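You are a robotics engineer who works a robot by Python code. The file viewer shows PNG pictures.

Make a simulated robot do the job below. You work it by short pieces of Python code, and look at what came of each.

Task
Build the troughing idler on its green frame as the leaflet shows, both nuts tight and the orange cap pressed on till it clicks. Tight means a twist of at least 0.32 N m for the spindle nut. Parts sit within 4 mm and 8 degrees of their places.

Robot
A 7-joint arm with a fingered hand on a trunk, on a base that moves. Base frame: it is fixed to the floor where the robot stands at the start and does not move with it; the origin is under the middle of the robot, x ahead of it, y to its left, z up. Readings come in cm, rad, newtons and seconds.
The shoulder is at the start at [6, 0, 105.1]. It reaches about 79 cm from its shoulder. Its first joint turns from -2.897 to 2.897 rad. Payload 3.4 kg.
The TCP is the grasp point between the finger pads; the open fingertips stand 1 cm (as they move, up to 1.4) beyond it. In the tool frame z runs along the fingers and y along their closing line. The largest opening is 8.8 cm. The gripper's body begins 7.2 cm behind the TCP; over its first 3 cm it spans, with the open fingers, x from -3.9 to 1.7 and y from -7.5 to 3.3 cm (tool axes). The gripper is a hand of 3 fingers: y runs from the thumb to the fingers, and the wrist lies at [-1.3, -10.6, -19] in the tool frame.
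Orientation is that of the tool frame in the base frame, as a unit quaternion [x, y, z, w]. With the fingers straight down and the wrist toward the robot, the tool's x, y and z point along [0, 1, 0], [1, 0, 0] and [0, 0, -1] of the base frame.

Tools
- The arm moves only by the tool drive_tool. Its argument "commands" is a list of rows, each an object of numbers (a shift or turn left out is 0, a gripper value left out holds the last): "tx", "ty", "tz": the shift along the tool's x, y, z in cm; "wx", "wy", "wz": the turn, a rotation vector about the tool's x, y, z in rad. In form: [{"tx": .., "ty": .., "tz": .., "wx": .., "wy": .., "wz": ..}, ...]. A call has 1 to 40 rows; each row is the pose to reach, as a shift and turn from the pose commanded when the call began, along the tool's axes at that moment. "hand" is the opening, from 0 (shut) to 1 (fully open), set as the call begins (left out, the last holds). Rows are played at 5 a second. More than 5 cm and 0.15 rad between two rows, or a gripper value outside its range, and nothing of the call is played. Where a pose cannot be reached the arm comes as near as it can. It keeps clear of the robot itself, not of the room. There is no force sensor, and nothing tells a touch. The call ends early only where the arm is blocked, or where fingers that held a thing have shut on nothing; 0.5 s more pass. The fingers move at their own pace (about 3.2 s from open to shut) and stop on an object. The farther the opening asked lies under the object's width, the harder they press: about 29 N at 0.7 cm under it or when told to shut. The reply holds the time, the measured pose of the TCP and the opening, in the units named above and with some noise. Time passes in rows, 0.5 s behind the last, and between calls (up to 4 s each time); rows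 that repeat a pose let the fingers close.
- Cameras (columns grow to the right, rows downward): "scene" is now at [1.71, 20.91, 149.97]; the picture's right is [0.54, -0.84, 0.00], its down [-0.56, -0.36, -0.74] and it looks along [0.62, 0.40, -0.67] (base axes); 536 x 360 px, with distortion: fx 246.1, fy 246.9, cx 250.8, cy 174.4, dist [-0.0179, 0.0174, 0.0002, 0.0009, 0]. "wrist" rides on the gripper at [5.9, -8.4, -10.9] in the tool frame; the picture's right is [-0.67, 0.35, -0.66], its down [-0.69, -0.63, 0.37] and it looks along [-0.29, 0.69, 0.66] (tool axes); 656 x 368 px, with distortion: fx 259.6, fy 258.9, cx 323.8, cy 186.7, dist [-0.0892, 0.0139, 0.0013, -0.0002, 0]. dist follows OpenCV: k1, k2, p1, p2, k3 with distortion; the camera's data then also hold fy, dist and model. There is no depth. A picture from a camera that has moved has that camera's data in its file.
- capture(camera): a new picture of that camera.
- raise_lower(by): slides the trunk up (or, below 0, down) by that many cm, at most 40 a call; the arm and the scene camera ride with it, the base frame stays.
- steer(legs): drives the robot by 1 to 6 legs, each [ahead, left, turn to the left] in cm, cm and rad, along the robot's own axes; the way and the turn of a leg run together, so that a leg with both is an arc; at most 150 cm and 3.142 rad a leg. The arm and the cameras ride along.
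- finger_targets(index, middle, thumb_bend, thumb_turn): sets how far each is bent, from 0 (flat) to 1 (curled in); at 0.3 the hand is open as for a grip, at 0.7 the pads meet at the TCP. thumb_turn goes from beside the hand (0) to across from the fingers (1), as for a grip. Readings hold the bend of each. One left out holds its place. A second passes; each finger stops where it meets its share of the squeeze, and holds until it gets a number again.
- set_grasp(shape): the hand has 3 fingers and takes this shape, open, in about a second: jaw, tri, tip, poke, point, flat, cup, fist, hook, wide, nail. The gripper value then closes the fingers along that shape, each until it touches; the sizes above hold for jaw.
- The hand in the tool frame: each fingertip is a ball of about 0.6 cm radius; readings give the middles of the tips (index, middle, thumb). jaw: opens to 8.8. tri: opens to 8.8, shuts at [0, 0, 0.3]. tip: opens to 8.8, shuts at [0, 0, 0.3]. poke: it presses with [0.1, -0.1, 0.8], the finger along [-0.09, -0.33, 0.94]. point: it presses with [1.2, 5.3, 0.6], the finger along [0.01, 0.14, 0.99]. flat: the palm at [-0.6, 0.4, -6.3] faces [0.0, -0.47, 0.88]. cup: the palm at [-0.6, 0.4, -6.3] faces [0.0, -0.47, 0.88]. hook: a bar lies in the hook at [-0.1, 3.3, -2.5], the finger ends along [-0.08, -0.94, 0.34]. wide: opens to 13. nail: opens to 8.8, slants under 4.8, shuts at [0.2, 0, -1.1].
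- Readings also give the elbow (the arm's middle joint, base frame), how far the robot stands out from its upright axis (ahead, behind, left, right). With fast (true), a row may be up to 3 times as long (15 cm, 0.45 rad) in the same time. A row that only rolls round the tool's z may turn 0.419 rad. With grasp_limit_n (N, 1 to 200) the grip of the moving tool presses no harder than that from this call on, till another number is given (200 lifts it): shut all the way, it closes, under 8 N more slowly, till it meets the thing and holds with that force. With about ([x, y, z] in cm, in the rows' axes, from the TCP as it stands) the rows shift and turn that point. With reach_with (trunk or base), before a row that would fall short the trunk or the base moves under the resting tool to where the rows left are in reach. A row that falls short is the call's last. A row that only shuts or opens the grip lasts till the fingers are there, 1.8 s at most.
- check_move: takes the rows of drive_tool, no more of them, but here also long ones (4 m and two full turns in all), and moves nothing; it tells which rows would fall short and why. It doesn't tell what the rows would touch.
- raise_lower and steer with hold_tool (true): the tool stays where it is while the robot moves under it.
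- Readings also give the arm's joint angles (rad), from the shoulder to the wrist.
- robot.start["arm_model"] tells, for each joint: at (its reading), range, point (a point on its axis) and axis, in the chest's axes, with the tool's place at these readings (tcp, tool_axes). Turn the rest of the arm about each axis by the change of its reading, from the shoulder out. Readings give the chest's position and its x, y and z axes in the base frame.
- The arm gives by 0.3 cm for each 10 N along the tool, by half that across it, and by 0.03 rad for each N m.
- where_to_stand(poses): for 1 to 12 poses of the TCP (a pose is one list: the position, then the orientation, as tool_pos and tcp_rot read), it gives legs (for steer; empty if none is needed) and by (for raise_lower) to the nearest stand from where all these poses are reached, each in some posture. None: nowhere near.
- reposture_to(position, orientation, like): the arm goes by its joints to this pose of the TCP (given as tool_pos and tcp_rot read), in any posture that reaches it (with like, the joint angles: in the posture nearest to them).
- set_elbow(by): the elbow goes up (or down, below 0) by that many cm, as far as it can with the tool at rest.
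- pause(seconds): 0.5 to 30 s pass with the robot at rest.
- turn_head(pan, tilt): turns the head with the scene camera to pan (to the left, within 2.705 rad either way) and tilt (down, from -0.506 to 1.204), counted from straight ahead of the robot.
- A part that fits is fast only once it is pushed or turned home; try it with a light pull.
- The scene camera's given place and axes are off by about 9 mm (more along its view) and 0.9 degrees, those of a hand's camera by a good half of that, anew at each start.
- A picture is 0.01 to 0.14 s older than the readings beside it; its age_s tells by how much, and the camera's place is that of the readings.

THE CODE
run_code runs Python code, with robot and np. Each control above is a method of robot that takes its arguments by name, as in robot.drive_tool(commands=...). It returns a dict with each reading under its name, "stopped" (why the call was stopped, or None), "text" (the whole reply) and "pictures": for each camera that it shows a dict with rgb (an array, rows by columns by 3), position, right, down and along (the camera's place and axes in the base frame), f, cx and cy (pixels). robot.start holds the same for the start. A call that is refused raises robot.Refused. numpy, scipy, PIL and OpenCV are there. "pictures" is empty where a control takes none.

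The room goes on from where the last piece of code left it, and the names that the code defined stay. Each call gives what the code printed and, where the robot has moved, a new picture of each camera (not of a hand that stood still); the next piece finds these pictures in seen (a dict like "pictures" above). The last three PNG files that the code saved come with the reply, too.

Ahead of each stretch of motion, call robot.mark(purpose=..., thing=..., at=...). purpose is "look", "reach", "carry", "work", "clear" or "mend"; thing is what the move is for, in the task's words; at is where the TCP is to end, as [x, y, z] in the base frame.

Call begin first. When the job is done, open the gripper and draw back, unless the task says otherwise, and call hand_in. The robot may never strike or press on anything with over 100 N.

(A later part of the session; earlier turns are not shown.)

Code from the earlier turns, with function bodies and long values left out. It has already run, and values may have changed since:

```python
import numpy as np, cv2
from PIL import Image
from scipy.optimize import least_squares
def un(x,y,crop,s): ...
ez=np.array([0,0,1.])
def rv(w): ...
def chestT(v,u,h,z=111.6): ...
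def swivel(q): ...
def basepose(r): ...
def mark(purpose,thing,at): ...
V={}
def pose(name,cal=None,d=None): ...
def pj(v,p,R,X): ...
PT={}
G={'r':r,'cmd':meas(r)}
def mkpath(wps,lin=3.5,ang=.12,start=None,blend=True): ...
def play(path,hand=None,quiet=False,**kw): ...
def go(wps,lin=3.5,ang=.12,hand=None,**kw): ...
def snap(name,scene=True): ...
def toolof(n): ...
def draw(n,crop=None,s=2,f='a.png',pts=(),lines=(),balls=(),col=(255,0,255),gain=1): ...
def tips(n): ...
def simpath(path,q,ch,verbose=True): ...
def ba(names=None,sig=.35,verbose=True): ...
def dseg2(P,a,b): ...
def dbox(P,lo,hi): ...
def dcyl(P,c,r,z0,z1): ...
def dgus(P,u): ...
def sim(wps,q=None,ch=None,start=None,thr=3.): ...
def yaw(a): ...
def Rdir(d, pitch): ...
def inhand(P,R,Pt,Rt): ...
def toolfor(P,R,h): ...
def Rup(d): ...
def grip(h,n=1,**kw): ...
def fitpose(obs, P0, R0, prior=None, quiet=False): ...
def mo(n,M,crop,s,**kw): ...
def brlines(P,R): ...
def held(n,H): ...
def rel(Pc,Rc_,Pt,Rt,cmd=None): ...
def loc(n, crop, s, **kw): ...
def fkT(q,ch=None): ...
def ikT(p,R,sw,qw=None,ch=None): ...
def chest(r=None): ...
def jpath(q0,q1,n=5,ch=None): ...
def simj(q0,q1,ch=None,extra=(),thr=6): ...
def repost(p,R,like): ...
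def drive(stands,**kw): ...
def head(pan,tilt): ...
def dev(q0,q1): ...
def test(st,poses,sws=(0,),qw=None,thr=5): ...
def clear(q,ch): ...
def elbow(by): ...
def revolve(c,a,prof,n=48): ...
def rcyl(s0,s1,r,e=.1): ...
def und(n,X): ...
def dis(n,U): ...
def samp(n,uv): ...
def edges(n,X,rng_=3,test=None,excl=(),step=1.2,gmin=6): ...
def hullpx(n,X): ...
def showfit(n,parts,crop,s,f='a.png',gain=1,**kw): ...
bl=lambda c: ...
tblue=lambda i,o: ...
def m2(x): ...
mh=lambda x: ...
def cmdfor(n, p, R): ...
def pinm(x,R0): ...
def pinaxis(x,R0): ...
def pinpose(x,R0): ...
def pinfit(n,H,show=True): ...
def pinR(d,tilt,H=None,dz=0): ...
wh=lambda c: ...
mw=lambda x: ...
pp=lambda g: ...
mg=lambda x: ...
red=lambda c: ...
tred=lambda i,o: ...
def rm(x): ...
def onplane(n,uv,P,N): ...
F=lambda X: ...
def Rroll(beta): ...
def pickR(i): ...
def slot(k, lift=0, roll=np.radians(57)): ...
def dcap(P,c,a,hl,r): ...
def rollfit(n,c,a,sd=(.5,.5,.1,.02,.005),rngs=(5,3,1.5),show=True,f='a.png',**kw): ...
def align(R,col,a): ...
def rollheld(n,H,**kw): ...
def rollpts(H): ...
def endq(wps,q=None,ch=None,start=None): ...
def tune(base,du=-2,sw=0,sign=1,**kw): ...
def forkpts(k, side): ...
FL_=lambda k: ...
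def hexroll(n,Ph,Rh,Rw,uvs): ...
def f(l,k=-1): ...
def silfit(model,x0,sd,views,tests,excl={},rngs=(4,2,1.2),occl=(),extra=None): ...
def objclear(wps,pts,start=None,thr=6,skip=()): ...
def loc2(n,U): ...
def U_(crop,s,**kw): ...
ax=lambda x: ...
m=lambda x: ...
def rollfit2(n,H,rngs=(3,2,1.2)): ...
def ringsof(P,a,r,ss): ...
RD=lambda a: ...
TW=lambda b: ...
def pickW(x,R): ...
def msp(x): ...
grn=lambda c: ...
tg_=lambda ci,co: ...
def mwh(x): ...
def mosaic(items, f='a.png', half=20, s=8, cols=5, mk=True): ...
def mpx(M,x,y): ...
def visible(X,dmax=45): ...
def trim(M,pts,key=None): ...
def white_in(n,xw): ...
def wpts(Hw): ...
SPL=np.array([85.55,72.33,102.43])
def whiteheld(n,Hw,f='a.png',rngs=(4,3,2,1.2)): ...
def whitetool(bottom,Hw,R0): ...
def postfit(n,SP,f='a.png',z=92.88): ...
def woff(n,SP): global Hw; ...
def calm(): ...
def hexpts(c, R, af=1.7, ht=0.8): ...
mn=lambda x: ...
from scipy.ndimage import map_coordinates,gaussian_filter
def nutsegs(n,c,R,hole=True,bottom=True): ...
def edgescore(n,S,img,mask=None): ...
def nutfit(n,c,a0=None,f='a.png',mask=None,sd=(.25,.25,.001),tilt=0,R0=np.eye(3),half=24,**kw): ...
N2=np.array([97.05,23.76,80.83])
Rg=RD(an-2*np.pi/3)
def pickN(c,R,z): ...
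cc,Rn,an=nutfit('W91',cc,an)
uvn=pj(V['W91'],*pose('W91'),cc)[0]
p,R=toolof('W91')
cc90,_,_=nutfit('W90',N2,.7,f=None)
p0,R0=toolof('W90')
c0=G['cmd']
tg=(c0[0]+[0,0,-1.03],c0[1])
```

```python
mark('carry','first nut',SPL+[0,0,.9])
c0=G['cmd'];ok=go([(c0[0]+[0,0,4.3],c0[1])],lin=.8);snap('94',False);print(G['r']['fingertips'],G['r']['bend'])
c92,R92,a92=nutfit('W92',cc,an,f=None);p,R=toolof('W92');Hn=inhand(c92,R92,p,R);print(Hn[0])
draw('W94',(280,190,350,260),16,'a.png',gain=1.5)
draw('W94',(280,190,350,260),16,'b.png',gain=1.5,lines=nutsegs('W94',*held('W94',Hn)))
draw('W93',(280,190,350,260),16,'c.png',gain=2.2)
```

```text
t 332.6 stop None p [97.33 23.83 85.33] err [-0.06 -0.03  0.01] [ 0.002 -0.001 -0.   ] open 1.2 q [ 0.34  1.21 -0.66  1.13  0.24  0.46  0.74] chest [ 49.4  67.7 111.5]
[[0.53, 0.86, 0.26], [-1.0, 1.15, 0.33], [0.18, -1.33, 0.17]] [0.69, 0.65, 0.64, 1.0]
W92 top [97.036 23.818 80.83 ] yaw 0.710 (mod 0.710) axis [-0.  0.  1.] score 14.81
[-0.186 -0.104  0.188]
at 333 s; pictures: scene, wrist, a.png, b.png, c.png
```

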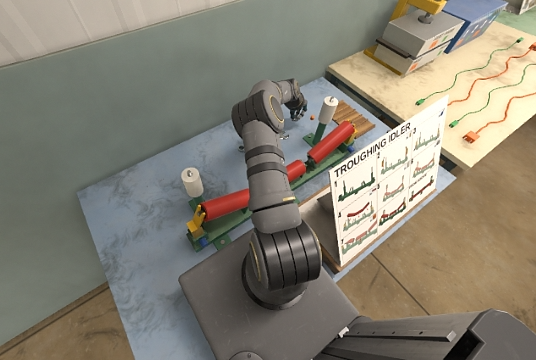

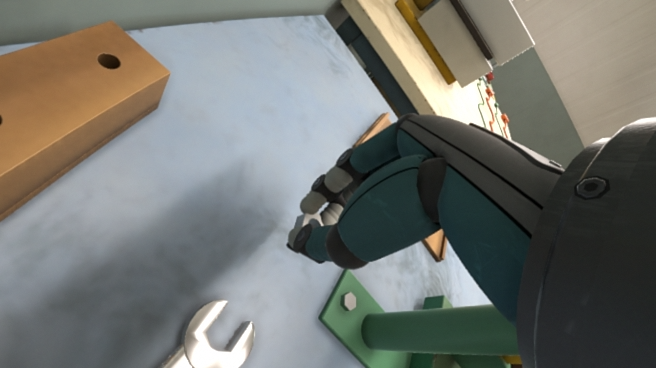

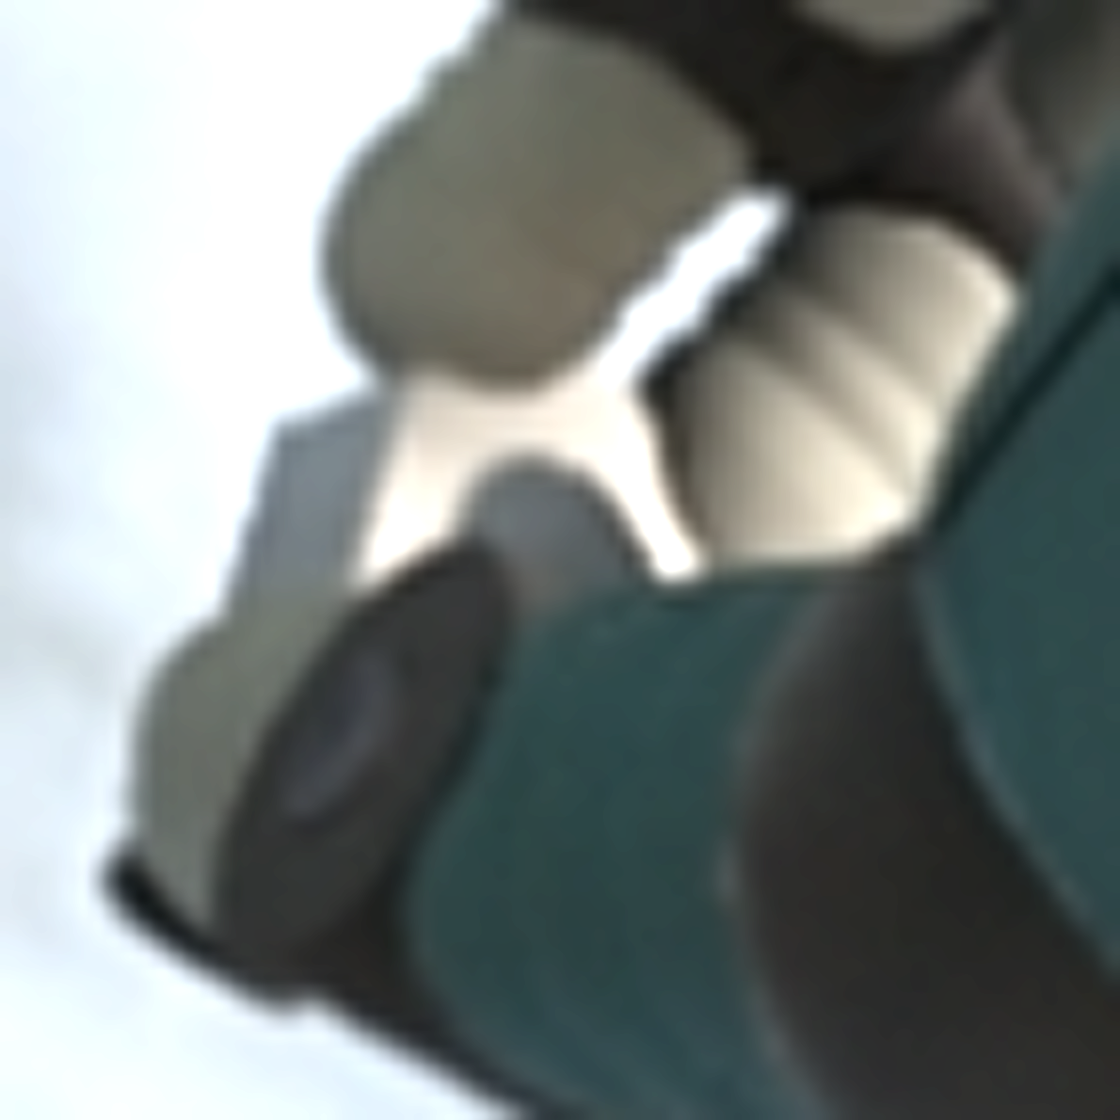

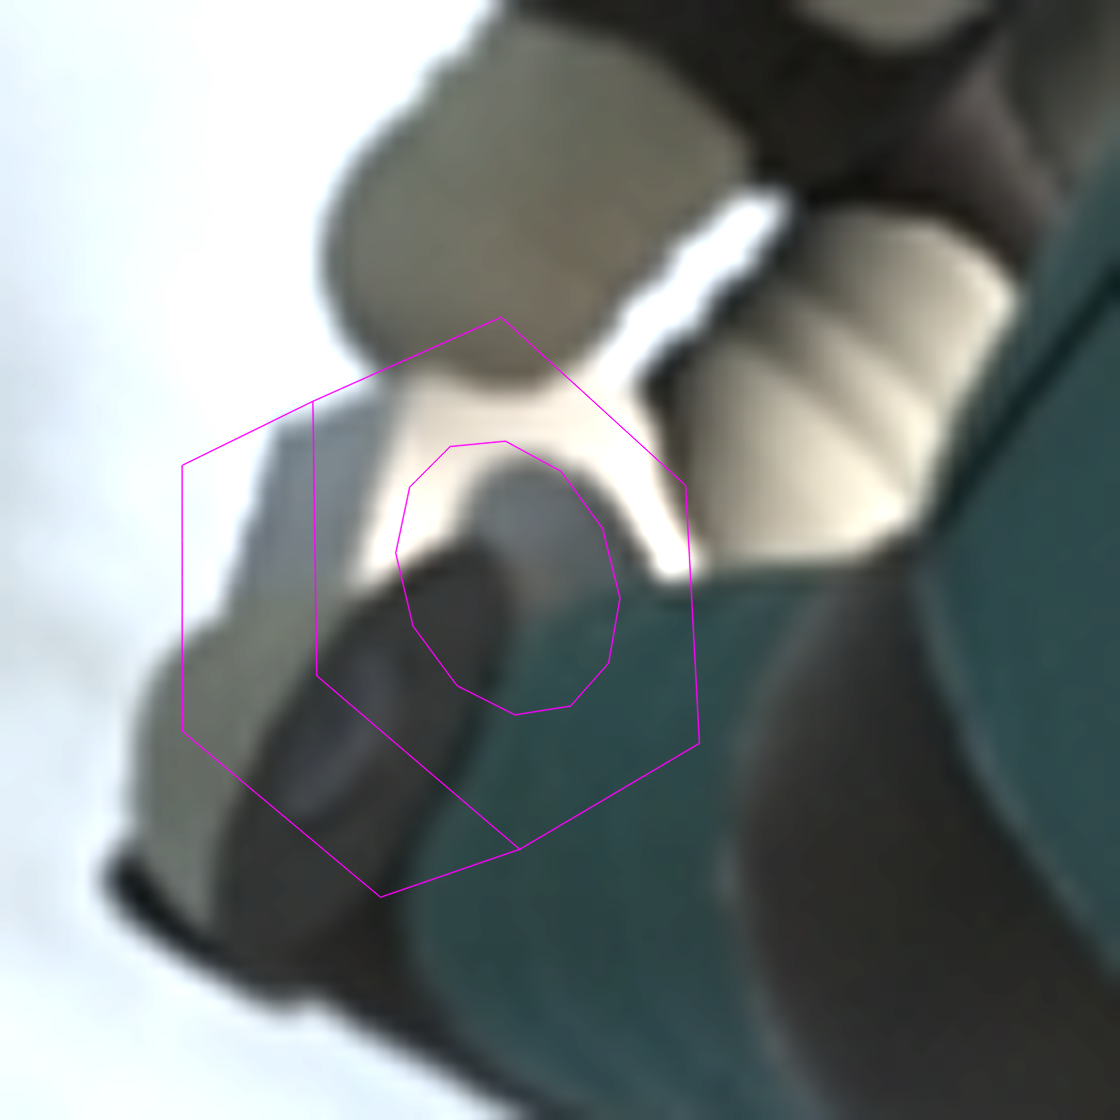

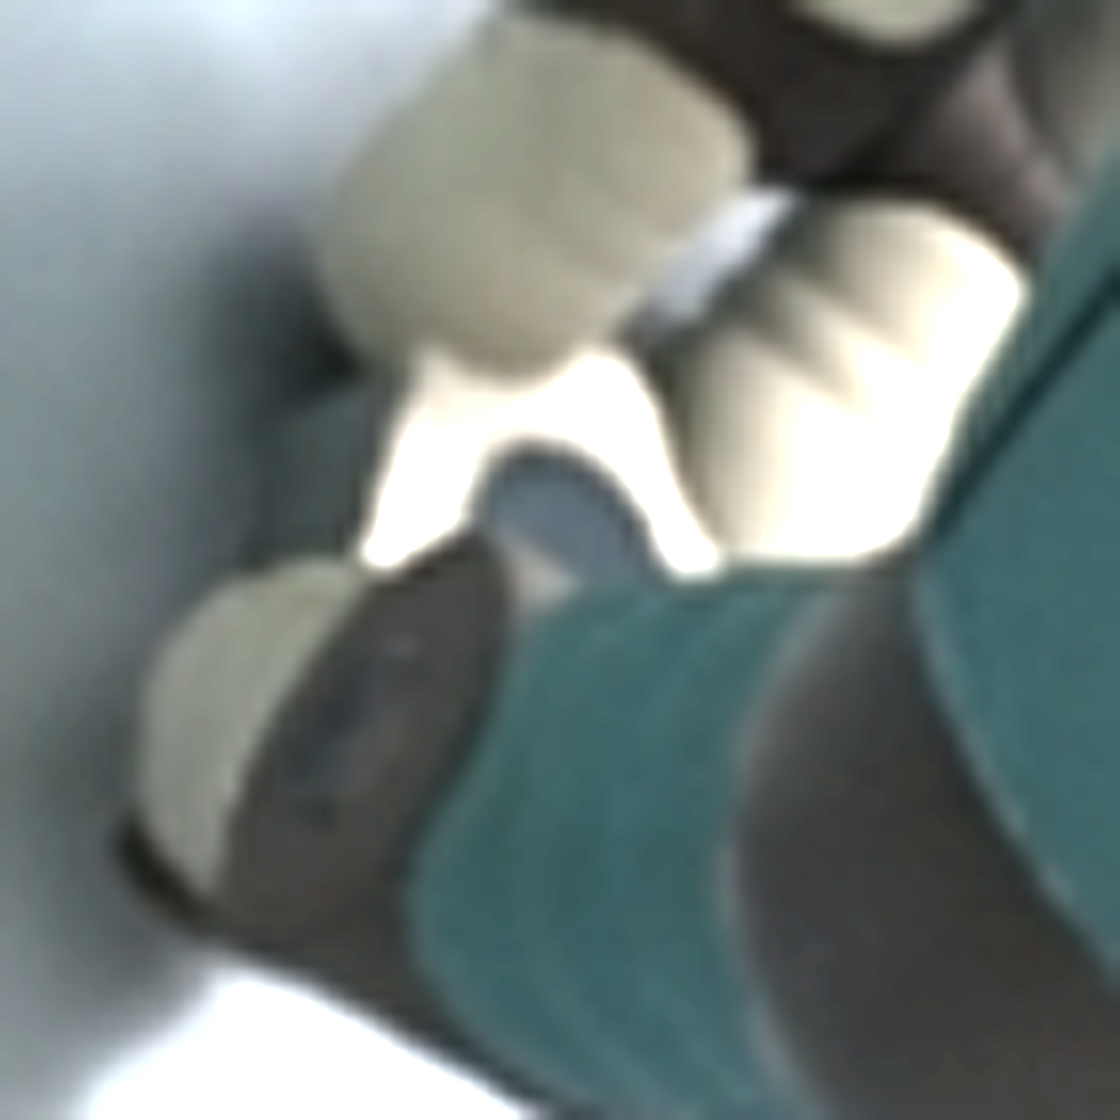

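```python
def polymask(pts,crop,s):
    m=np.zeros((368*4,656*4),np.uint8);P=np.array([(un(*p,crop,s)+.5)*4-.5 for p in pts]);cv2.fillPoly(m,[np.round(P).astype(np.int32)],255);return cv2.resize(m,(656,368),interpolation=cv2.INTER_AREA)/255.
NC=(280,190,350,260)
NM=polymask([(200,400),(360,365),(430,405),(560,425),(620,460),(665,555),(540,560),(490,515),(350,565),(200,595)],NC,16)
def segedges(n,S,mask,rng=1.5,step=.5,gmin=8):
    p,R=pose(n);out=[];img=V[n]['rgb'].astype(float)
    for k,(a,b) in enumerate(S):
        A,B_=pj(V[n],p,R,np.array([a,b]));d=B_-A;L=np.linalg.norm(d);N=np.array([d[1],-d[0]])/L;m=max(int(L/step),2)
        for t in(np.arange(m)+.5)/m:
            P=A+t*d;s=np.arange(-rng,rng+.01,.1);f=lambda o:np.stack([map_coordinates(img[...,c],[P[1]+(s+o)*N[1],P[0]+(s+o)*N[0]],order=1) for c in range(3)],-1)
            g=np.linalg.norm((f(.5)+f(.9))-(f(-.5)+f(-.9)),axis=1)/2;j=(g*np.exp(-.5*(s/rng/1.5)**2)).argmax();j=max(j-3,0)+g[max(j-3,0):j+4].argmax();Q=P+s[j]*N
            if 0<j<len(s)-1 and g[j]>gmin and map_coordinates(mask,[[Q[1]],[Q[0]]],order=1)[0]>.5: out.append((k,Q))
    return out
def nutheld(n,H,mask,sd=(.2,.2,.04,.06,.06,.3),rngs=(2,1.5,1,1),f='a.png',gain=1.4,crop=NC):
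    p,R=toolof(n);sd=np.array(sd);x=np.zeros(6);Hx=lambda x:(H[0]+x[:3],rv(x[3:])@H[1]);cp,cR=pose(n)
    for rg in rngs:
        c,Rn=held(n,Hx(x));S=nutsegs(n,c,Rn);Sl=(np.array(S)-c)@Rn;E=segedges(n,S,mask,rg);K=np.array([e[0] for e in E]);Q=np.array([e[1] for e in E])
        def res(x):
            c,Rn=held(n,Hx(x));W_=Sl@Rn.T+c;A=pj(V[n],cp,cR,W_[K,0]);B_=pj(V[n],cp,cR,W_[K,1]);d=B_-A;d/=np.linalg.norm(d,axis=1)[:,None]
            return np.r_[((Q-A)[:,0]*d[:,1]-(Q-A)[:,1]*d[:,0])/.7,x/sd]
        r=least_squares(res,x,loss='soft_l1');x=r.x
    Hn=Hx(x);print(n,'nut top in hand',Hn[0],'axis',Hn[1][:,2],'yaw %.2f'%(np.arctan2(Hn[1][1,0],Hn[1][0,0])%(np.pi/3)),'bottom',Hn[0]-.8*Hn[1][:,2],'sd',np.sqrt(np.diag(np.linalg.inv(r.jac.T@r.jac))),len(E))
    if f:
        draw(n,crop,16,f,gain=gain,lines=nutsegs(n,*held(n,Hn)));im=np.array(Image.open(f))
        for q in Q: cv2.circle(im,tuple(np.round((q-crop[:2]+.5)*16-.5).astype(int).tolist()),2,(255,200,0),-1)
        Image.fromarray(im).save(f)
    return Hn
H1=(Hn[0]+[-.15,.05,0],Hn[1]@yaw(-.4))
Hn3=nutheld('W93',H1,NM,f='b.png',gain=2);Hn4=nutheld('W94',H1,NM)
```

```text
W93 nut top in hand [-0.386  0.072  0.182] axis [-0.004  0.04  -0.999] yaw 0.83 bottom [-0.382  0.041  0.981] sd [0.019 0.035 0.04  0.044 0.017 0.047] 81
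W94 nut top in hand [-0.393  0.006  0.19 ] axis [-0.019  0.045 -0.999] yaw 0.83 bottom [-0.378 -0.03   0.989] sd [0.017 0.034 0.039 0.045 0.016 0.04 ] 90
at 333 s; pictures: b.png, a.png
```

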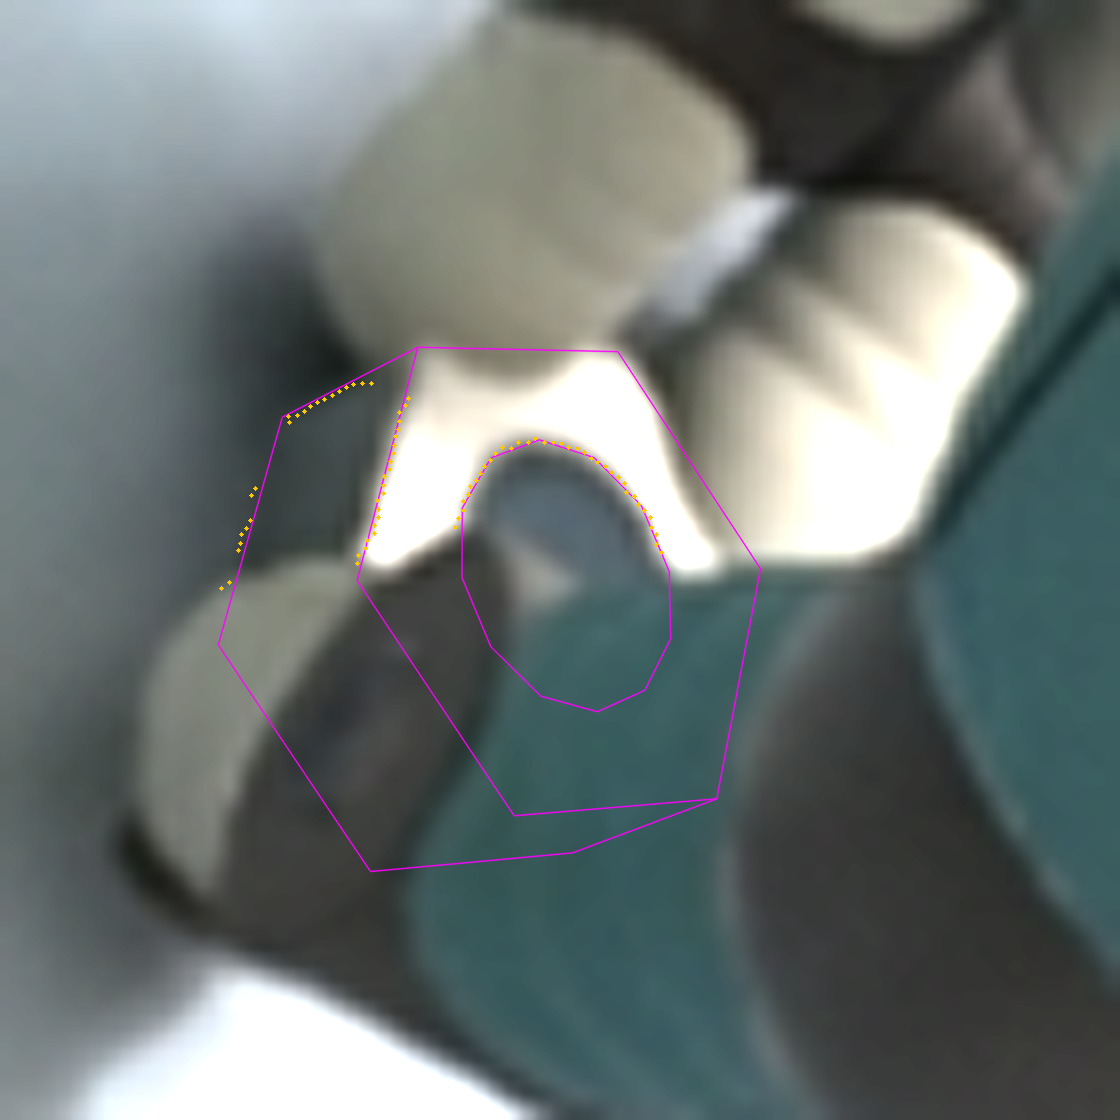

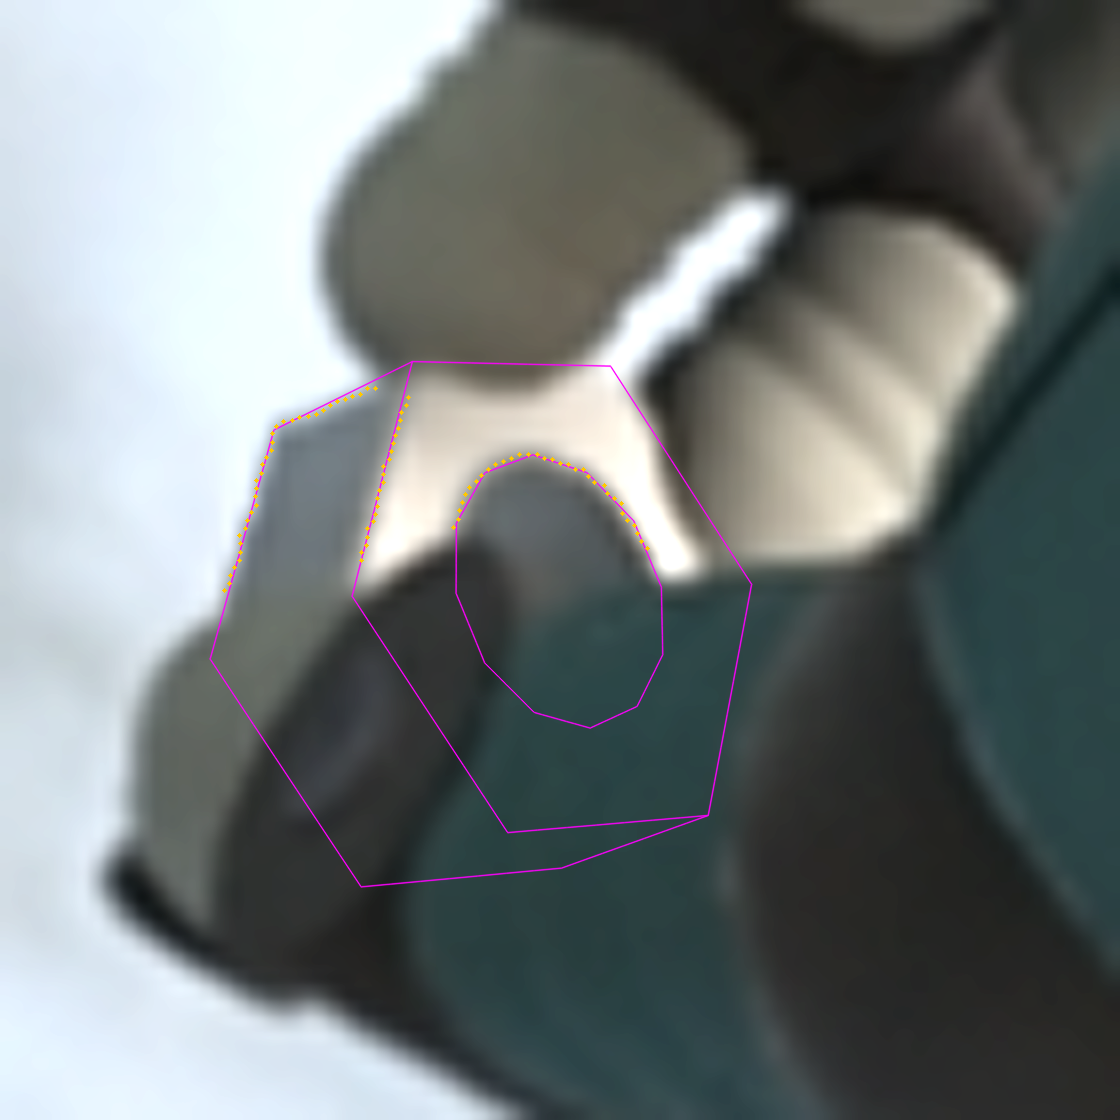

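```python
Hn=(np.array([-.39,0,.19]),align(Hn4[1],2,np.array([0,0,-1.])))
def nutpose(SP,zb,a,H=None):  # nut bottom at height zb, tool yaw a
    H=H or Hn;R=RD(a);return np.r_[SP[:2],zb+.8]-R@H[0],R
def arc(SP,z0,a0,z1,a1,da=.1,H=None):
    n=max(int(np.ceil(abs(a1-a0)/da)),1);return [nutpose(SP,z0+(z1-z0)*t,a0+(a1-a0)*t,H) for t in np.arange(1,n+1)/n]
bp=basepose(G['r'])
wb=[(np.array([98,40,100.]),RD(-1.0)),(np.array([bp[0]+52,bp[1]+1,108.]),RD(0))];qb=sim(wb)
for st in[(30,70,0),(33,70,0),(36,70,0),(33,66,0)]:
    ch=chestT(*st);s0=fkT(qb,ch);q_=simpath(mkpath([nutpose(SPL,103,0)],1.5,.05,start=s0),qb,ch)[-1];print(st);a0=0
    for a1 in(1,1.6,2.1,1,0,-1,-1.6,-2.1,0,2.1,-2.1,2.1,-2.1):
        Q=simpath(arc(SPL,102,a0,102,a1,.06),q_,ch);dq=np.abs(np.diff(np.vstack([q_,Q]),axis=0)).max();q_=Q[-1];a0=a1
        e=np.linalg.norm(fkT(q_,ch)[0]-nutpose(SPL,102,a1)[0])
        print('  ',a1,np.round(q_,2),'sw %.2f dq %.2f e %.2f'%(swivel(q_),dq,e),{k:(round(float(d),1),m) for k,(d,m) in clear(q_,ch).items() if d<6 and k!='spL'})
```

```text
0 [ 98.  40. 100.] [-0.1   0.5  -0.73  1.78  0.04  0.39  0.51] sw -0.33 dq 0.07  {}
1 [101.4  68.7 108. ] [-0.37  0.1  -0.39  1.92  0.09  0.49 -0.08] sw -0.04 dq 0.04  {}
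(30, 70, 0)
   1 [ 0.27  0.51  0.15  1.52  0.65  0.93 -1.5 ] sw 0.08 dq 0.15 e 0.00 {}
   1.6 [ 0.29  0.78  0.22  1.1   0.49  1.4  -1.84] sw 0.16 dq 0.05 e 0.00 {}
   2.1 [ 0.19  1.1   0.25  0.54  0.33  1.86 -2.09] sw 0.22 dq 0.09 e 0.00 {}
   1 [ 0.28  0.51  0.16  1.52  0.64  0.93 -1.5 ] sw 0.08 dq 0.09 e 0.00 {}
   0 [-0.32  0.31 -0.32  1.84  0.19  0.37 -0.11] sw -0.10 dq 0.13 e 0.00 {}
   -1 [-0.93  0.68 -0.94  1.56 -0.07  0.86  1.22] sw -0.55 dq 0.13 e 0.00 {}
   -1.6 [-0.78  0.95 -0.97  1.16  0.09  1.38  1.63] sw -0.75 dq 0.05 e 0.00 {}
   -2.1 [-0.51  1.16 -0.94  0.65  0.26  1.87  2.01] sw -0.85 dq 0.07 e 0.00 {}
   0 [-0.32  0.3  -0.32  1.84  0.19  0.37 -0.11] sw -0.10 dq 0.13 e 0.00 {}
   2.1 [ 0.19  1.1   0.28  0.54  0.31  1.86 -2.09] sw 0.25 dq 0.13 e 0.00 {}
   -2.1 [-0.5   1.16 -0.91  0.65  0.24  1.86  2.02] sw -0.83 dq 0.13 e 0.00 {}
   2.1 [ 0.2   1.11  0.3   0.54  0.28  1.86 -2.08] sw 0.27 dq 0.13 e 0.00 {}
   -2.1 [-0.49  1.15 -0.89  0.65  0.21  1.86  2.03] sw -0.80 dq 0.14 e 0.00 {}
(33, 70, 0)
   1 [ 0.2   0.4   0.04  1.68  0.74  0.92 -1.59] sw 0.02 dq 0.18 e 0.00 {}
   1.6 [ 0.24  0.64  0.1   1.32  0.59  1.36 -1.93] sw 0.06 dq 0.04 e 0.00 {}
   2.1 [ 0.19  0.86  0.15  0.95  0.41  1.71 -2.2 ] sw 0.12 dq 0.04 e 0.00 {}
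   1 [ 0.2   0.4   0.05  1.68  0.74  0.92 -1.59] sw 0.02 dq 0.04 e 0.00 {}
   0 [-0.37  0.2  -0.35  1.98  0.13  0.33 -0.06] sw -0.07 dq 0.16 e 0.00 {}
   -1 [-0.96  0.53 -0.88  1.71 -0.27  0.84  1.37] sw -0.41 dq 0.16 e 0.00 {}
   -1.6 [-0.84  0.79 -0.89  1.36 -0.06  1.31  1.72] sw -0.60 dq 0.04 e 0.00 {}
   -2.1 [-0.65  0.99 -0.88  1.    0.13  1.72  2.04] sw -0.71 dq 0.05 e 0.00 {}
   0 [-0.36  0.2  -0.35  1.98  0.12  0.33 -0.06] sw -0.07 dq 0.16 e 0.00 {}
   2.1 [ 0.21  0.86  0.18  0.95  0.39  1.71 -2.19] sw 0.14 dq 0.16 e 0.00 {}
   -2.1 [-0.64  0.98 -0.85  1.    0.11  1.71  2.05] sw -0.68 dq 0.16 e 0.00 {}
   2.1 [ 0.22  0.87  0.2   0.95  0.38  1.71 -2.18] sw 0.15 dq 0.16 e 0.00 {}
   -2.1 [-0.63  0.97 -0.82  1.    0.09  1.71  2.06] sw -0.66 dq 0.16 e 0.00 {}
(36, 70, 0)
   1 [ 0.04  0.3  -0.16  1.83  0.84  0.93 -1.68] sw -0.05 dq 0.22 e 0.00 {}
   1.6 [ 0.1   0.52 -0.11  1.5   0.7   1.35 -2.04] sw -0.05 dq 0.04 e 0.00 {}
   2.1 [ 0.1   0.71 -0.05  1.2   0.52  1.66 -2.31] sw -0.03 dq 0.04 e 0.00 {}
   1 [ 0.04  0.3  -0.16  1.83  0.84  0.93 -1.68] sw -0.05 dq 0.04 e 0.00 {}
   0 [-0.42  0.09 -0.39  2.11  0.02  0.3   0.03] sw -0.04 dq 0.20 e 0.00 {}
   -1 [-0.83  0.33 -0.63  1.86 -0.55  0.87  1.59] sw -0.20 dq 0.20 e 0.00 {}
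   -1.6 [-0.77  0.59 -0.65  1.53 -0.3   1.28  1.9 ] sw -0.35 dq 0.04 e 0.00 {}
   -2.1 [-0.65  0.78 -0.66  1.24 -0.08  1.62  2.16] sw -0.46 dq 0.04 e 0.00 {}
   0 [-0.43  0.09 -0.39  2.11  0.02  0.3   0.03] sw -0.04 dq 0.20 e 0.00 {}
   2.1 [ 0.1   0.71 -0.05  1.2   0.52  1.66 -2.31] sw -0.03 dq 0.20 e 0.00 {}
   -2.1 [-0.65  0.78 -0.66  1.24 -0.08  1.62  2.16] sw -0.46 dq 0.20 e 0.00 {}
   2.1 [ 0.1   0.71 -0.05  1.2   0.52  1.66 -2.31] sw -0.03 dq 0.20 e 0.00 {}
   -2.1 [-0.65  0.78 -0.66  1.24 -0.08  1.62  2.17] sw -0.46 dq 0.20 e 0.00 {}
(33, 66, 0)
   1 [ 0.19  0.39  0.14  1.71  0.7   0.84 -1.49] sw 0.05 dq 0.16 e 0.00 {}
   1.6 [ 0.23  0.63  0.2   1.35  0.55  1.28 -1.85] sw 0.12 dq 0.04 e 0.00 {}
   2.1 [ 0.17  0.85  0.24  0.98  0.37  1.65 -2.11] sw 0.19 dq 0.04 e 0.00 {}
   1 [ 0.19  0.39  0.14  1.71  0.7   0.84 -1.49] sw 0.06 dq 0.05 e 0.00 {}
   0 [-0.49  0.22 -0.37  1.96 -0.05  0.34  0.2 ] sw -0.08 dq 0.16 e 0.00 {}
   -1 [-0.97  0.54 -0.79  1.65 -0.31  0.92  1.46] sw -0.39 dq 0.15 e 0.00 {}
   -1.6 [-0.85  0.81 -0.8   1.28 -0.09  1.39  1.81] sw -0.56 dq 0.04 e 0.00 {}
   -2.1 [-0.65  1.01 -0.8   0.89  0.12  1.8   2.13] sw -0.66 dq 0.05 e 0.00 {}
   0 [-0.49  0.22 -0.37  1.96 -0.05  0.34  0.2 ] sw -0.08 dq 0.15 e 0.00 {}
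   2.1 [ 0.18  0.85  0.26  0.98  0.36  1.65 -2.1 ] sw 0.20 dq 0.16 e 0.00 {}
   -2.1 [-0.64  1.01 -0.77  0.89  0.1   1.79  2.14] sw -0.64 dq 0.16 e 0.00 {}
   2.1 [ 0.19  0.86  0.28  0.98  0.35  1.65 -2.1 ] sw 0.21 dq 0.16 e 0.00 {}
   -2.1 [-0.64  1.   -0.75  0.89  0.08  1.79  2.14] sw -0.63 dq 0.16 e 0.00 {}
at 333 s; pictures: none, as the robot has not moved
```

```python
ok=go(wb,lin=2.4,ang=.09);snap('95',False);Hn5=nutheld('W95',Hn4,NM,f=None)
if ok and G['r']['opening']>1.0:
    ok=drive([(34.5,70,0)]);head(-.35,1.05)
    w=[nutpose(SPL,106.5,.3)]+arc(SPL,106.5,.3,103.9,2.1,.2);sim([w[0],w[4],w[-1]],thr=5)
    ok=ok and go(w,lin=1.5,ang=.12);snap('96');Hn6=nutheld('W96',Hn4,NM)
    draw('W96',(180,150,400,330),6,'b.png',pts=[SPL],lines=ringsof(SPL,ez,2.25,(-1.5,)))
    uv=pj(V['S96'],*pose('S96'),SPL)[0].astype(int);draw('S96',(uv[0]-30,uv[1]-30,uv[0]+30,uv[1]+30),16,'c.png')
```

```text
t 338.7 stop None p [101.29  68.82 107.97] err [-0.08  0.08 -0.03] [-0.003 -0.002  0.005] open 1.05 q [-0.35  0.09 -0.38  1.92  0.09  0.48 -0.08] chest [ 49.3  67.8 111.5]
W95 nut top in hand [-0.431  0.01   0.19 ] axis [ 0.004  0.049 -0.999] yaw 0.80 bottom [-0.434 -0.03   0.989] sd [0.018 0.034 0.039 0.04  0.017 0.038] 86
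base [34.111 70.079  0.005]
t 340.4 stop None p [ 85.9   71.3  107.86] err [0. 0. 0.] [0. 0. 0.] open 1.09 q [-0.35  0.09 -0.38  1.92  0.09  0.48 -0.08] chest [ 34.1  70.1 111.4]
0 [ 85.4  72.7 107.5] [-0.24  0.11 -0.3   1.92  0.47  0.55 -0.69] sw -0.03 dq 0.13  {'spL': (4.3, 'ftip')}
1 [ 85.2  72.5 106.3] [ 0.01  0.36 -0.21  1.64  0.8   1.11 -1.65] sw -0.08 dq 0.11  {'spL': (3.2, 'ftip')}
2 [ 85.2  72.1 104.9] [ 0.08  0.78 -0.09  1.02  0.56  1.76 -2.26] sw -0.07 dq 0.04  {'spL': (1.9, 'ftip')}
t 346.1 stop None p [ 85.27  72.25 104.81] err [ 0.06  0.11 -0.08] [ 0.    -0.002 -0.004] open 1.15 q [ 0.11  0.78 -0.04  1.01  0.54  1.75 -2.24] chest [ 34.1  70.  111.4]
W96 nut top in hand [-0.438  0.04   0.192] axis [ 0.013  0.053 -0.999] yaw 0.73 bottom [-0.448 -0.003  0.991] sd [0.018 0.039 0.039 0.043 0.022 0.045] 55
at 346 s; pictures: scene, wrist, a.png, b.png, c.png
```

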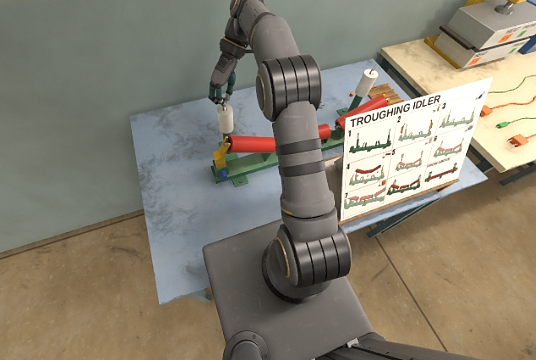

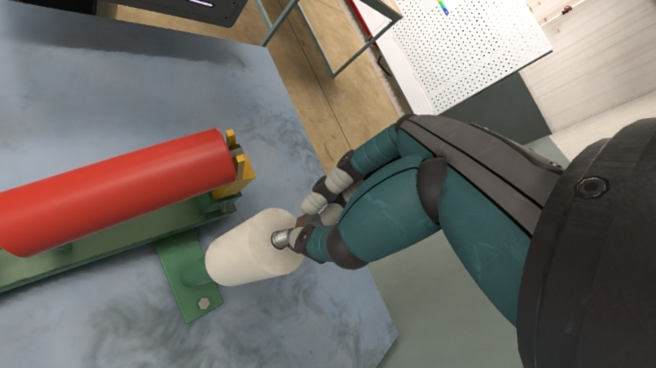

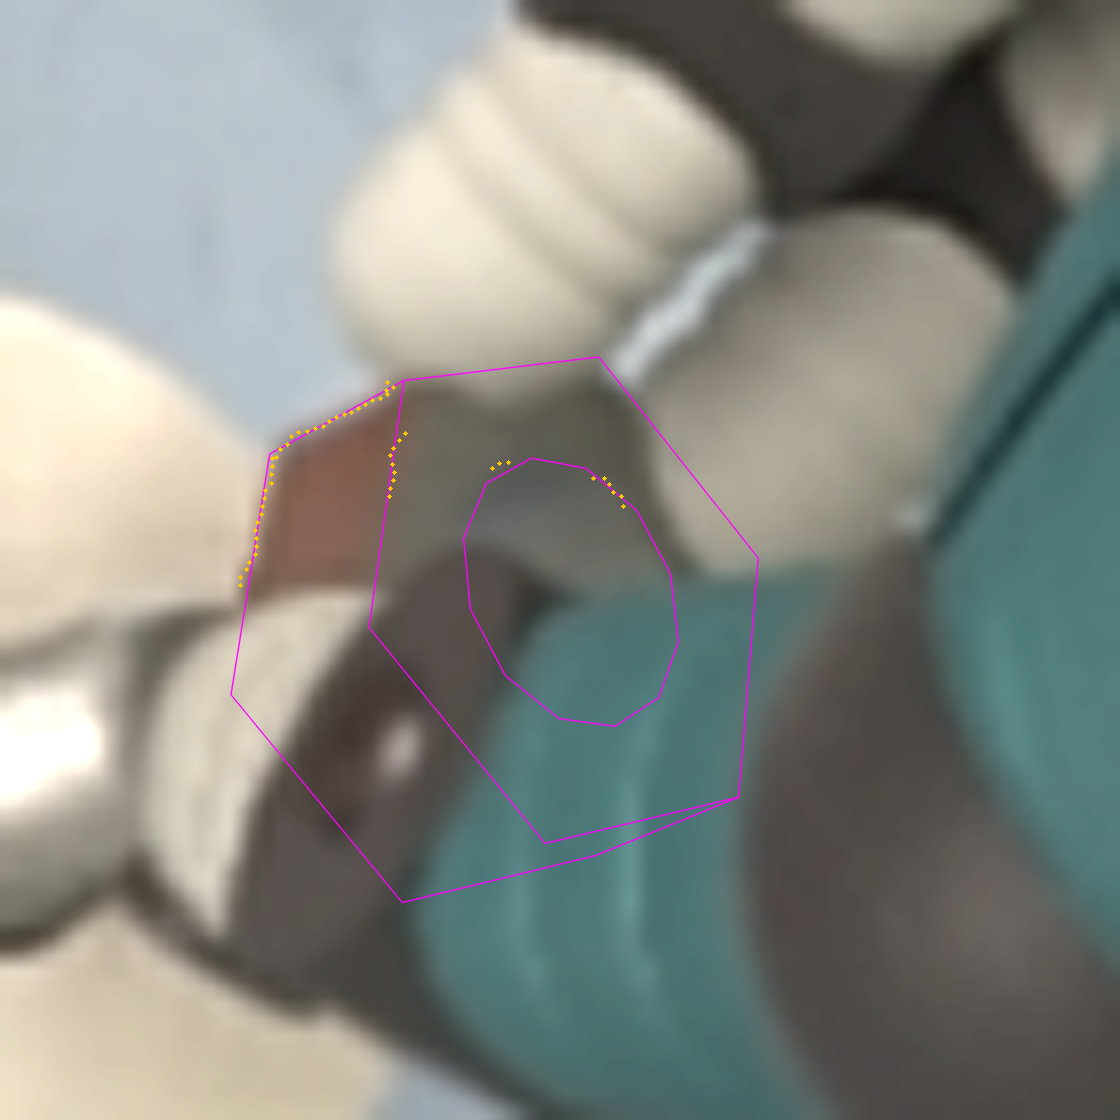

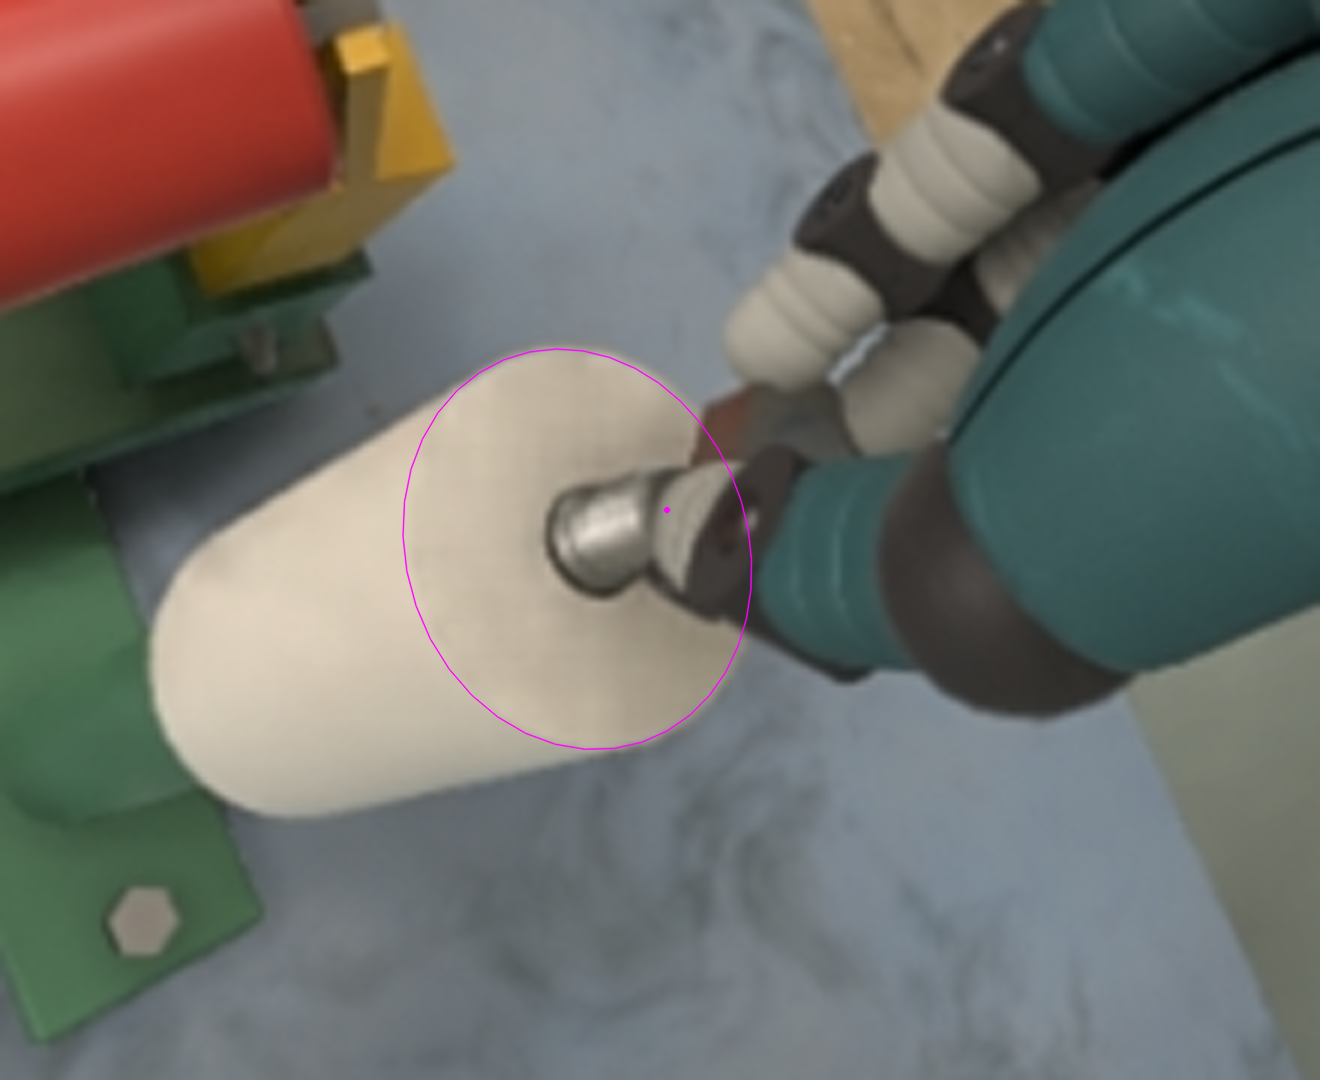

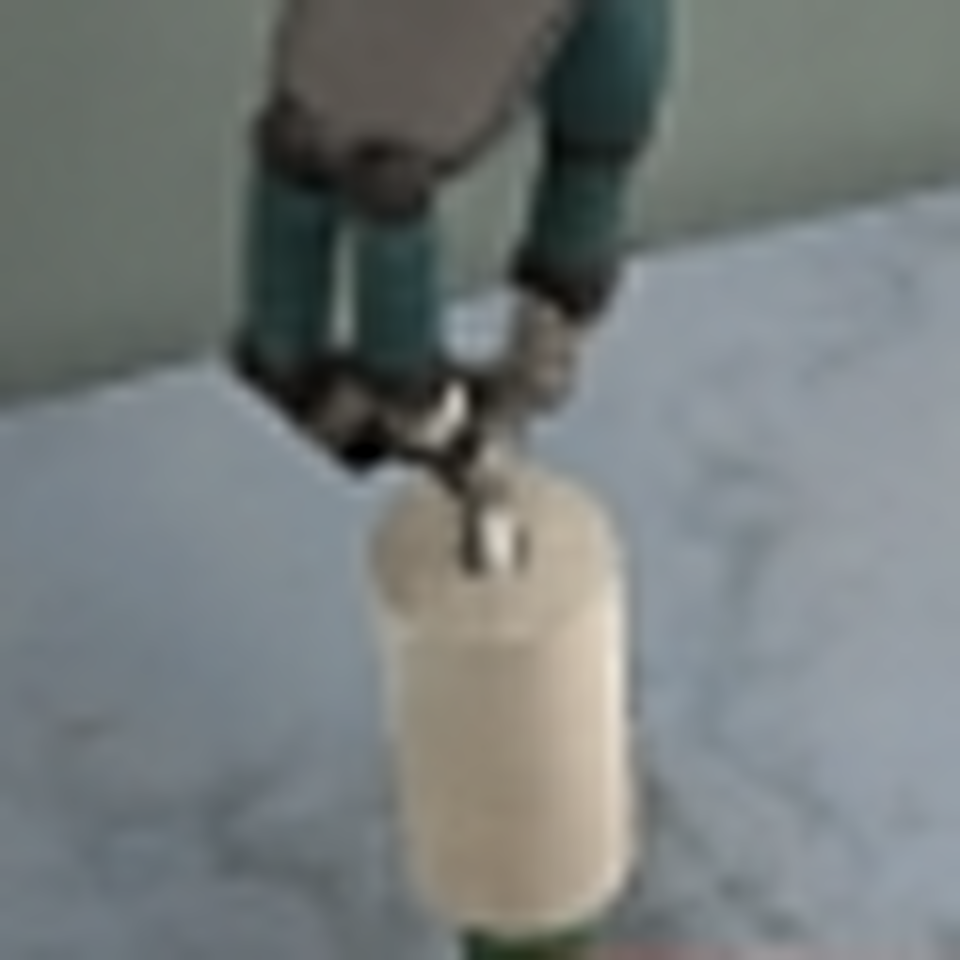

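```python
NPOLY=[(656,118),(405,112),(345,145),(310,180),(298,203),(294,222),(287,228),(286,245),(298,256),(320,266),(355,272),(440,235),(470,290),(518,330),(520,368),(656,368)]
def spin(n,SP,f='b.png',poly=None,rngs=(3,2,1.5,1.2)):
    m=lambda x:[revolve(x[:3],ez,rcyl(-8.05,0,2.25,.06)),revolve(x[:3],ez,[(0,2.22)])]
    x=silfit(m,np.r_[SP[:2],100.95],(.2,.2,.12),[n],[None,None],{n:[poly or NPOLY]},rngs=rngs)
    p,R=toolof(n);t=R.T@(x+[0,0,1.48]-p);print(n,'tip in hand',t,'tilt',R[2,:2])
    if f: showfit(n,m(x),(190,150,390,310),6,f,lines=ringsof(x,ez,.5,(1.48,))+ringsof(x,ez,.63,(0,)))
    return x,t
x,t=spin('W96',SPL);print(G['r']['fingertips'],V['W95']['r']['fingertips'])
```

```text
x [ 85.564  72.279 101.127] 
 sd [0.003 0.01  0.017] n [('W96', 0, 203), ('W96', 1, 104)] med 0.18
W96 tip in hand [-0.257 -0.06   2.257] tilt [-0.002 -0.001]
[[0.41, 0.81, 0.33], [-1.0, 1.15, 0.33], [-0.02, -1.38, 0.2]] [[0.47, 0.9, 0.29], [-1.0, 1.15, 0.33], [-0.03, -1.26, 0.3]]
at 346 s; pictures: b.png
```

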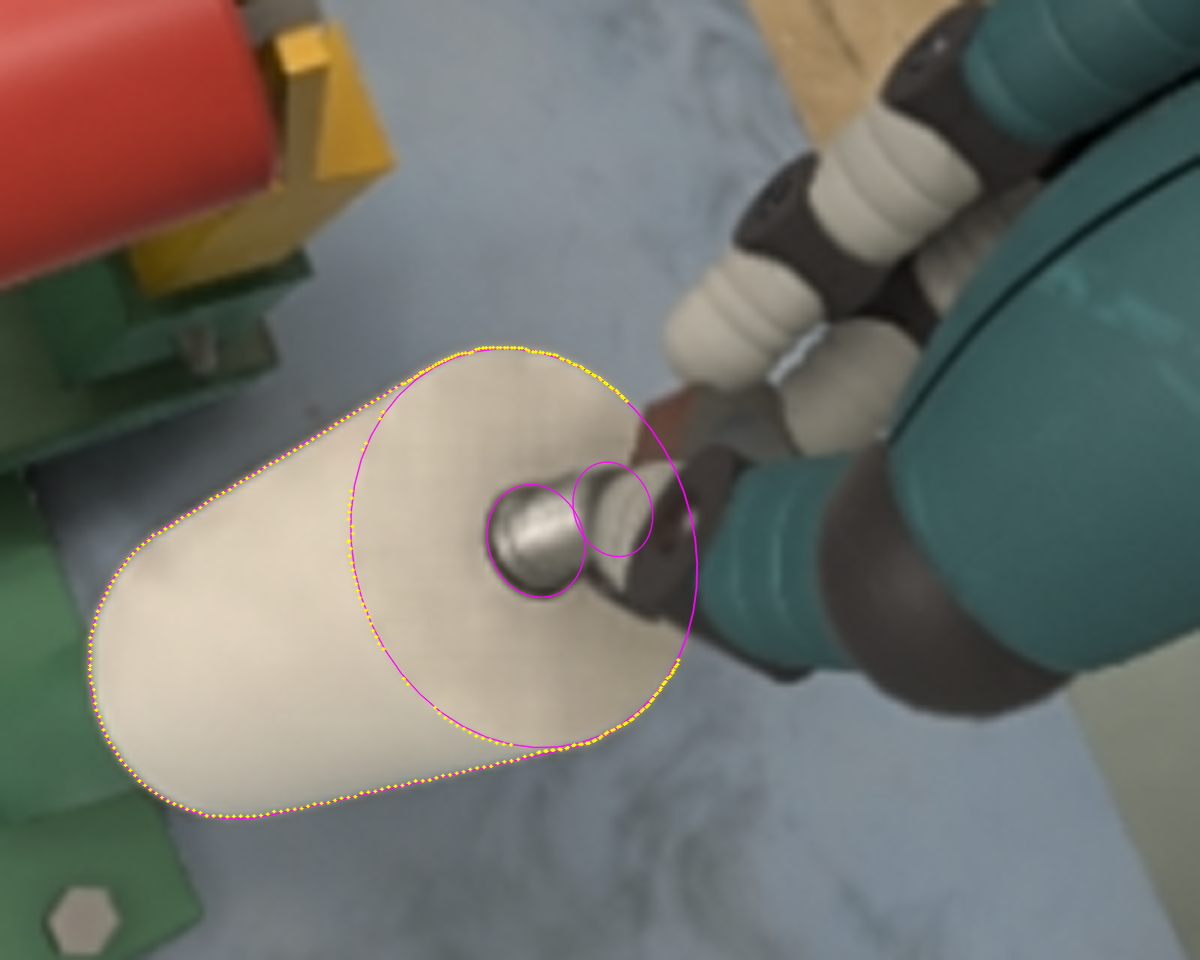

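```python
c0=G['cmd'];go([(c0[0]+c0[1]@np.array([.17,-.06,1.08]),c0[1])],lin=.4);snap('97')
x,t=spin('W97',SPL);Hn7=nutheld('W97',Hn6,NM);print(G['r']['fingertips'])
uv=pj(V['S97'],*pose('S97'),SPL)[0].astype(int);draw('S97',(uv[0]-20,uv[1]-20,uv[0]+20,uv[1]+20),20,'c.png',gain=1.3)
```

```text
t 347.3 stop None p [ 85.19  72.07 103.82] err [0.09 0.08 0.01] [ 0.    -0.002 -0.   ] open 1.15 q [ 0.11  0.79 -0.04  1.04  0.53  1.73 -2.26] chest [ 34.1  70.  111.4]
x [ 85.531  72.26  101.05 ] 
 sd [0.003 0.01  0.019] n [('W97', 0, 196), ('W97', 1, 83)] med 0.18
W97 tip in hand [-0.479  0.055  1.284] tilt [-0.001 -0.001]
W97 nut top in hand [-0.431  0.027  0.195] axis [ 0.02   0.042 -0.999] yaw 0.77 bottom [-0.448 -0.007  0.995] sd [0.018 0.034 0.039 0.04  0.019 0.044] 74
[[0.41, 0.81, 0.33], [-1.0, 1.15, 0.33], [-0.02, -1.38, 0.2]]
at 347 s; pictures: scene, wrist, b.png, a.png, c.png
```

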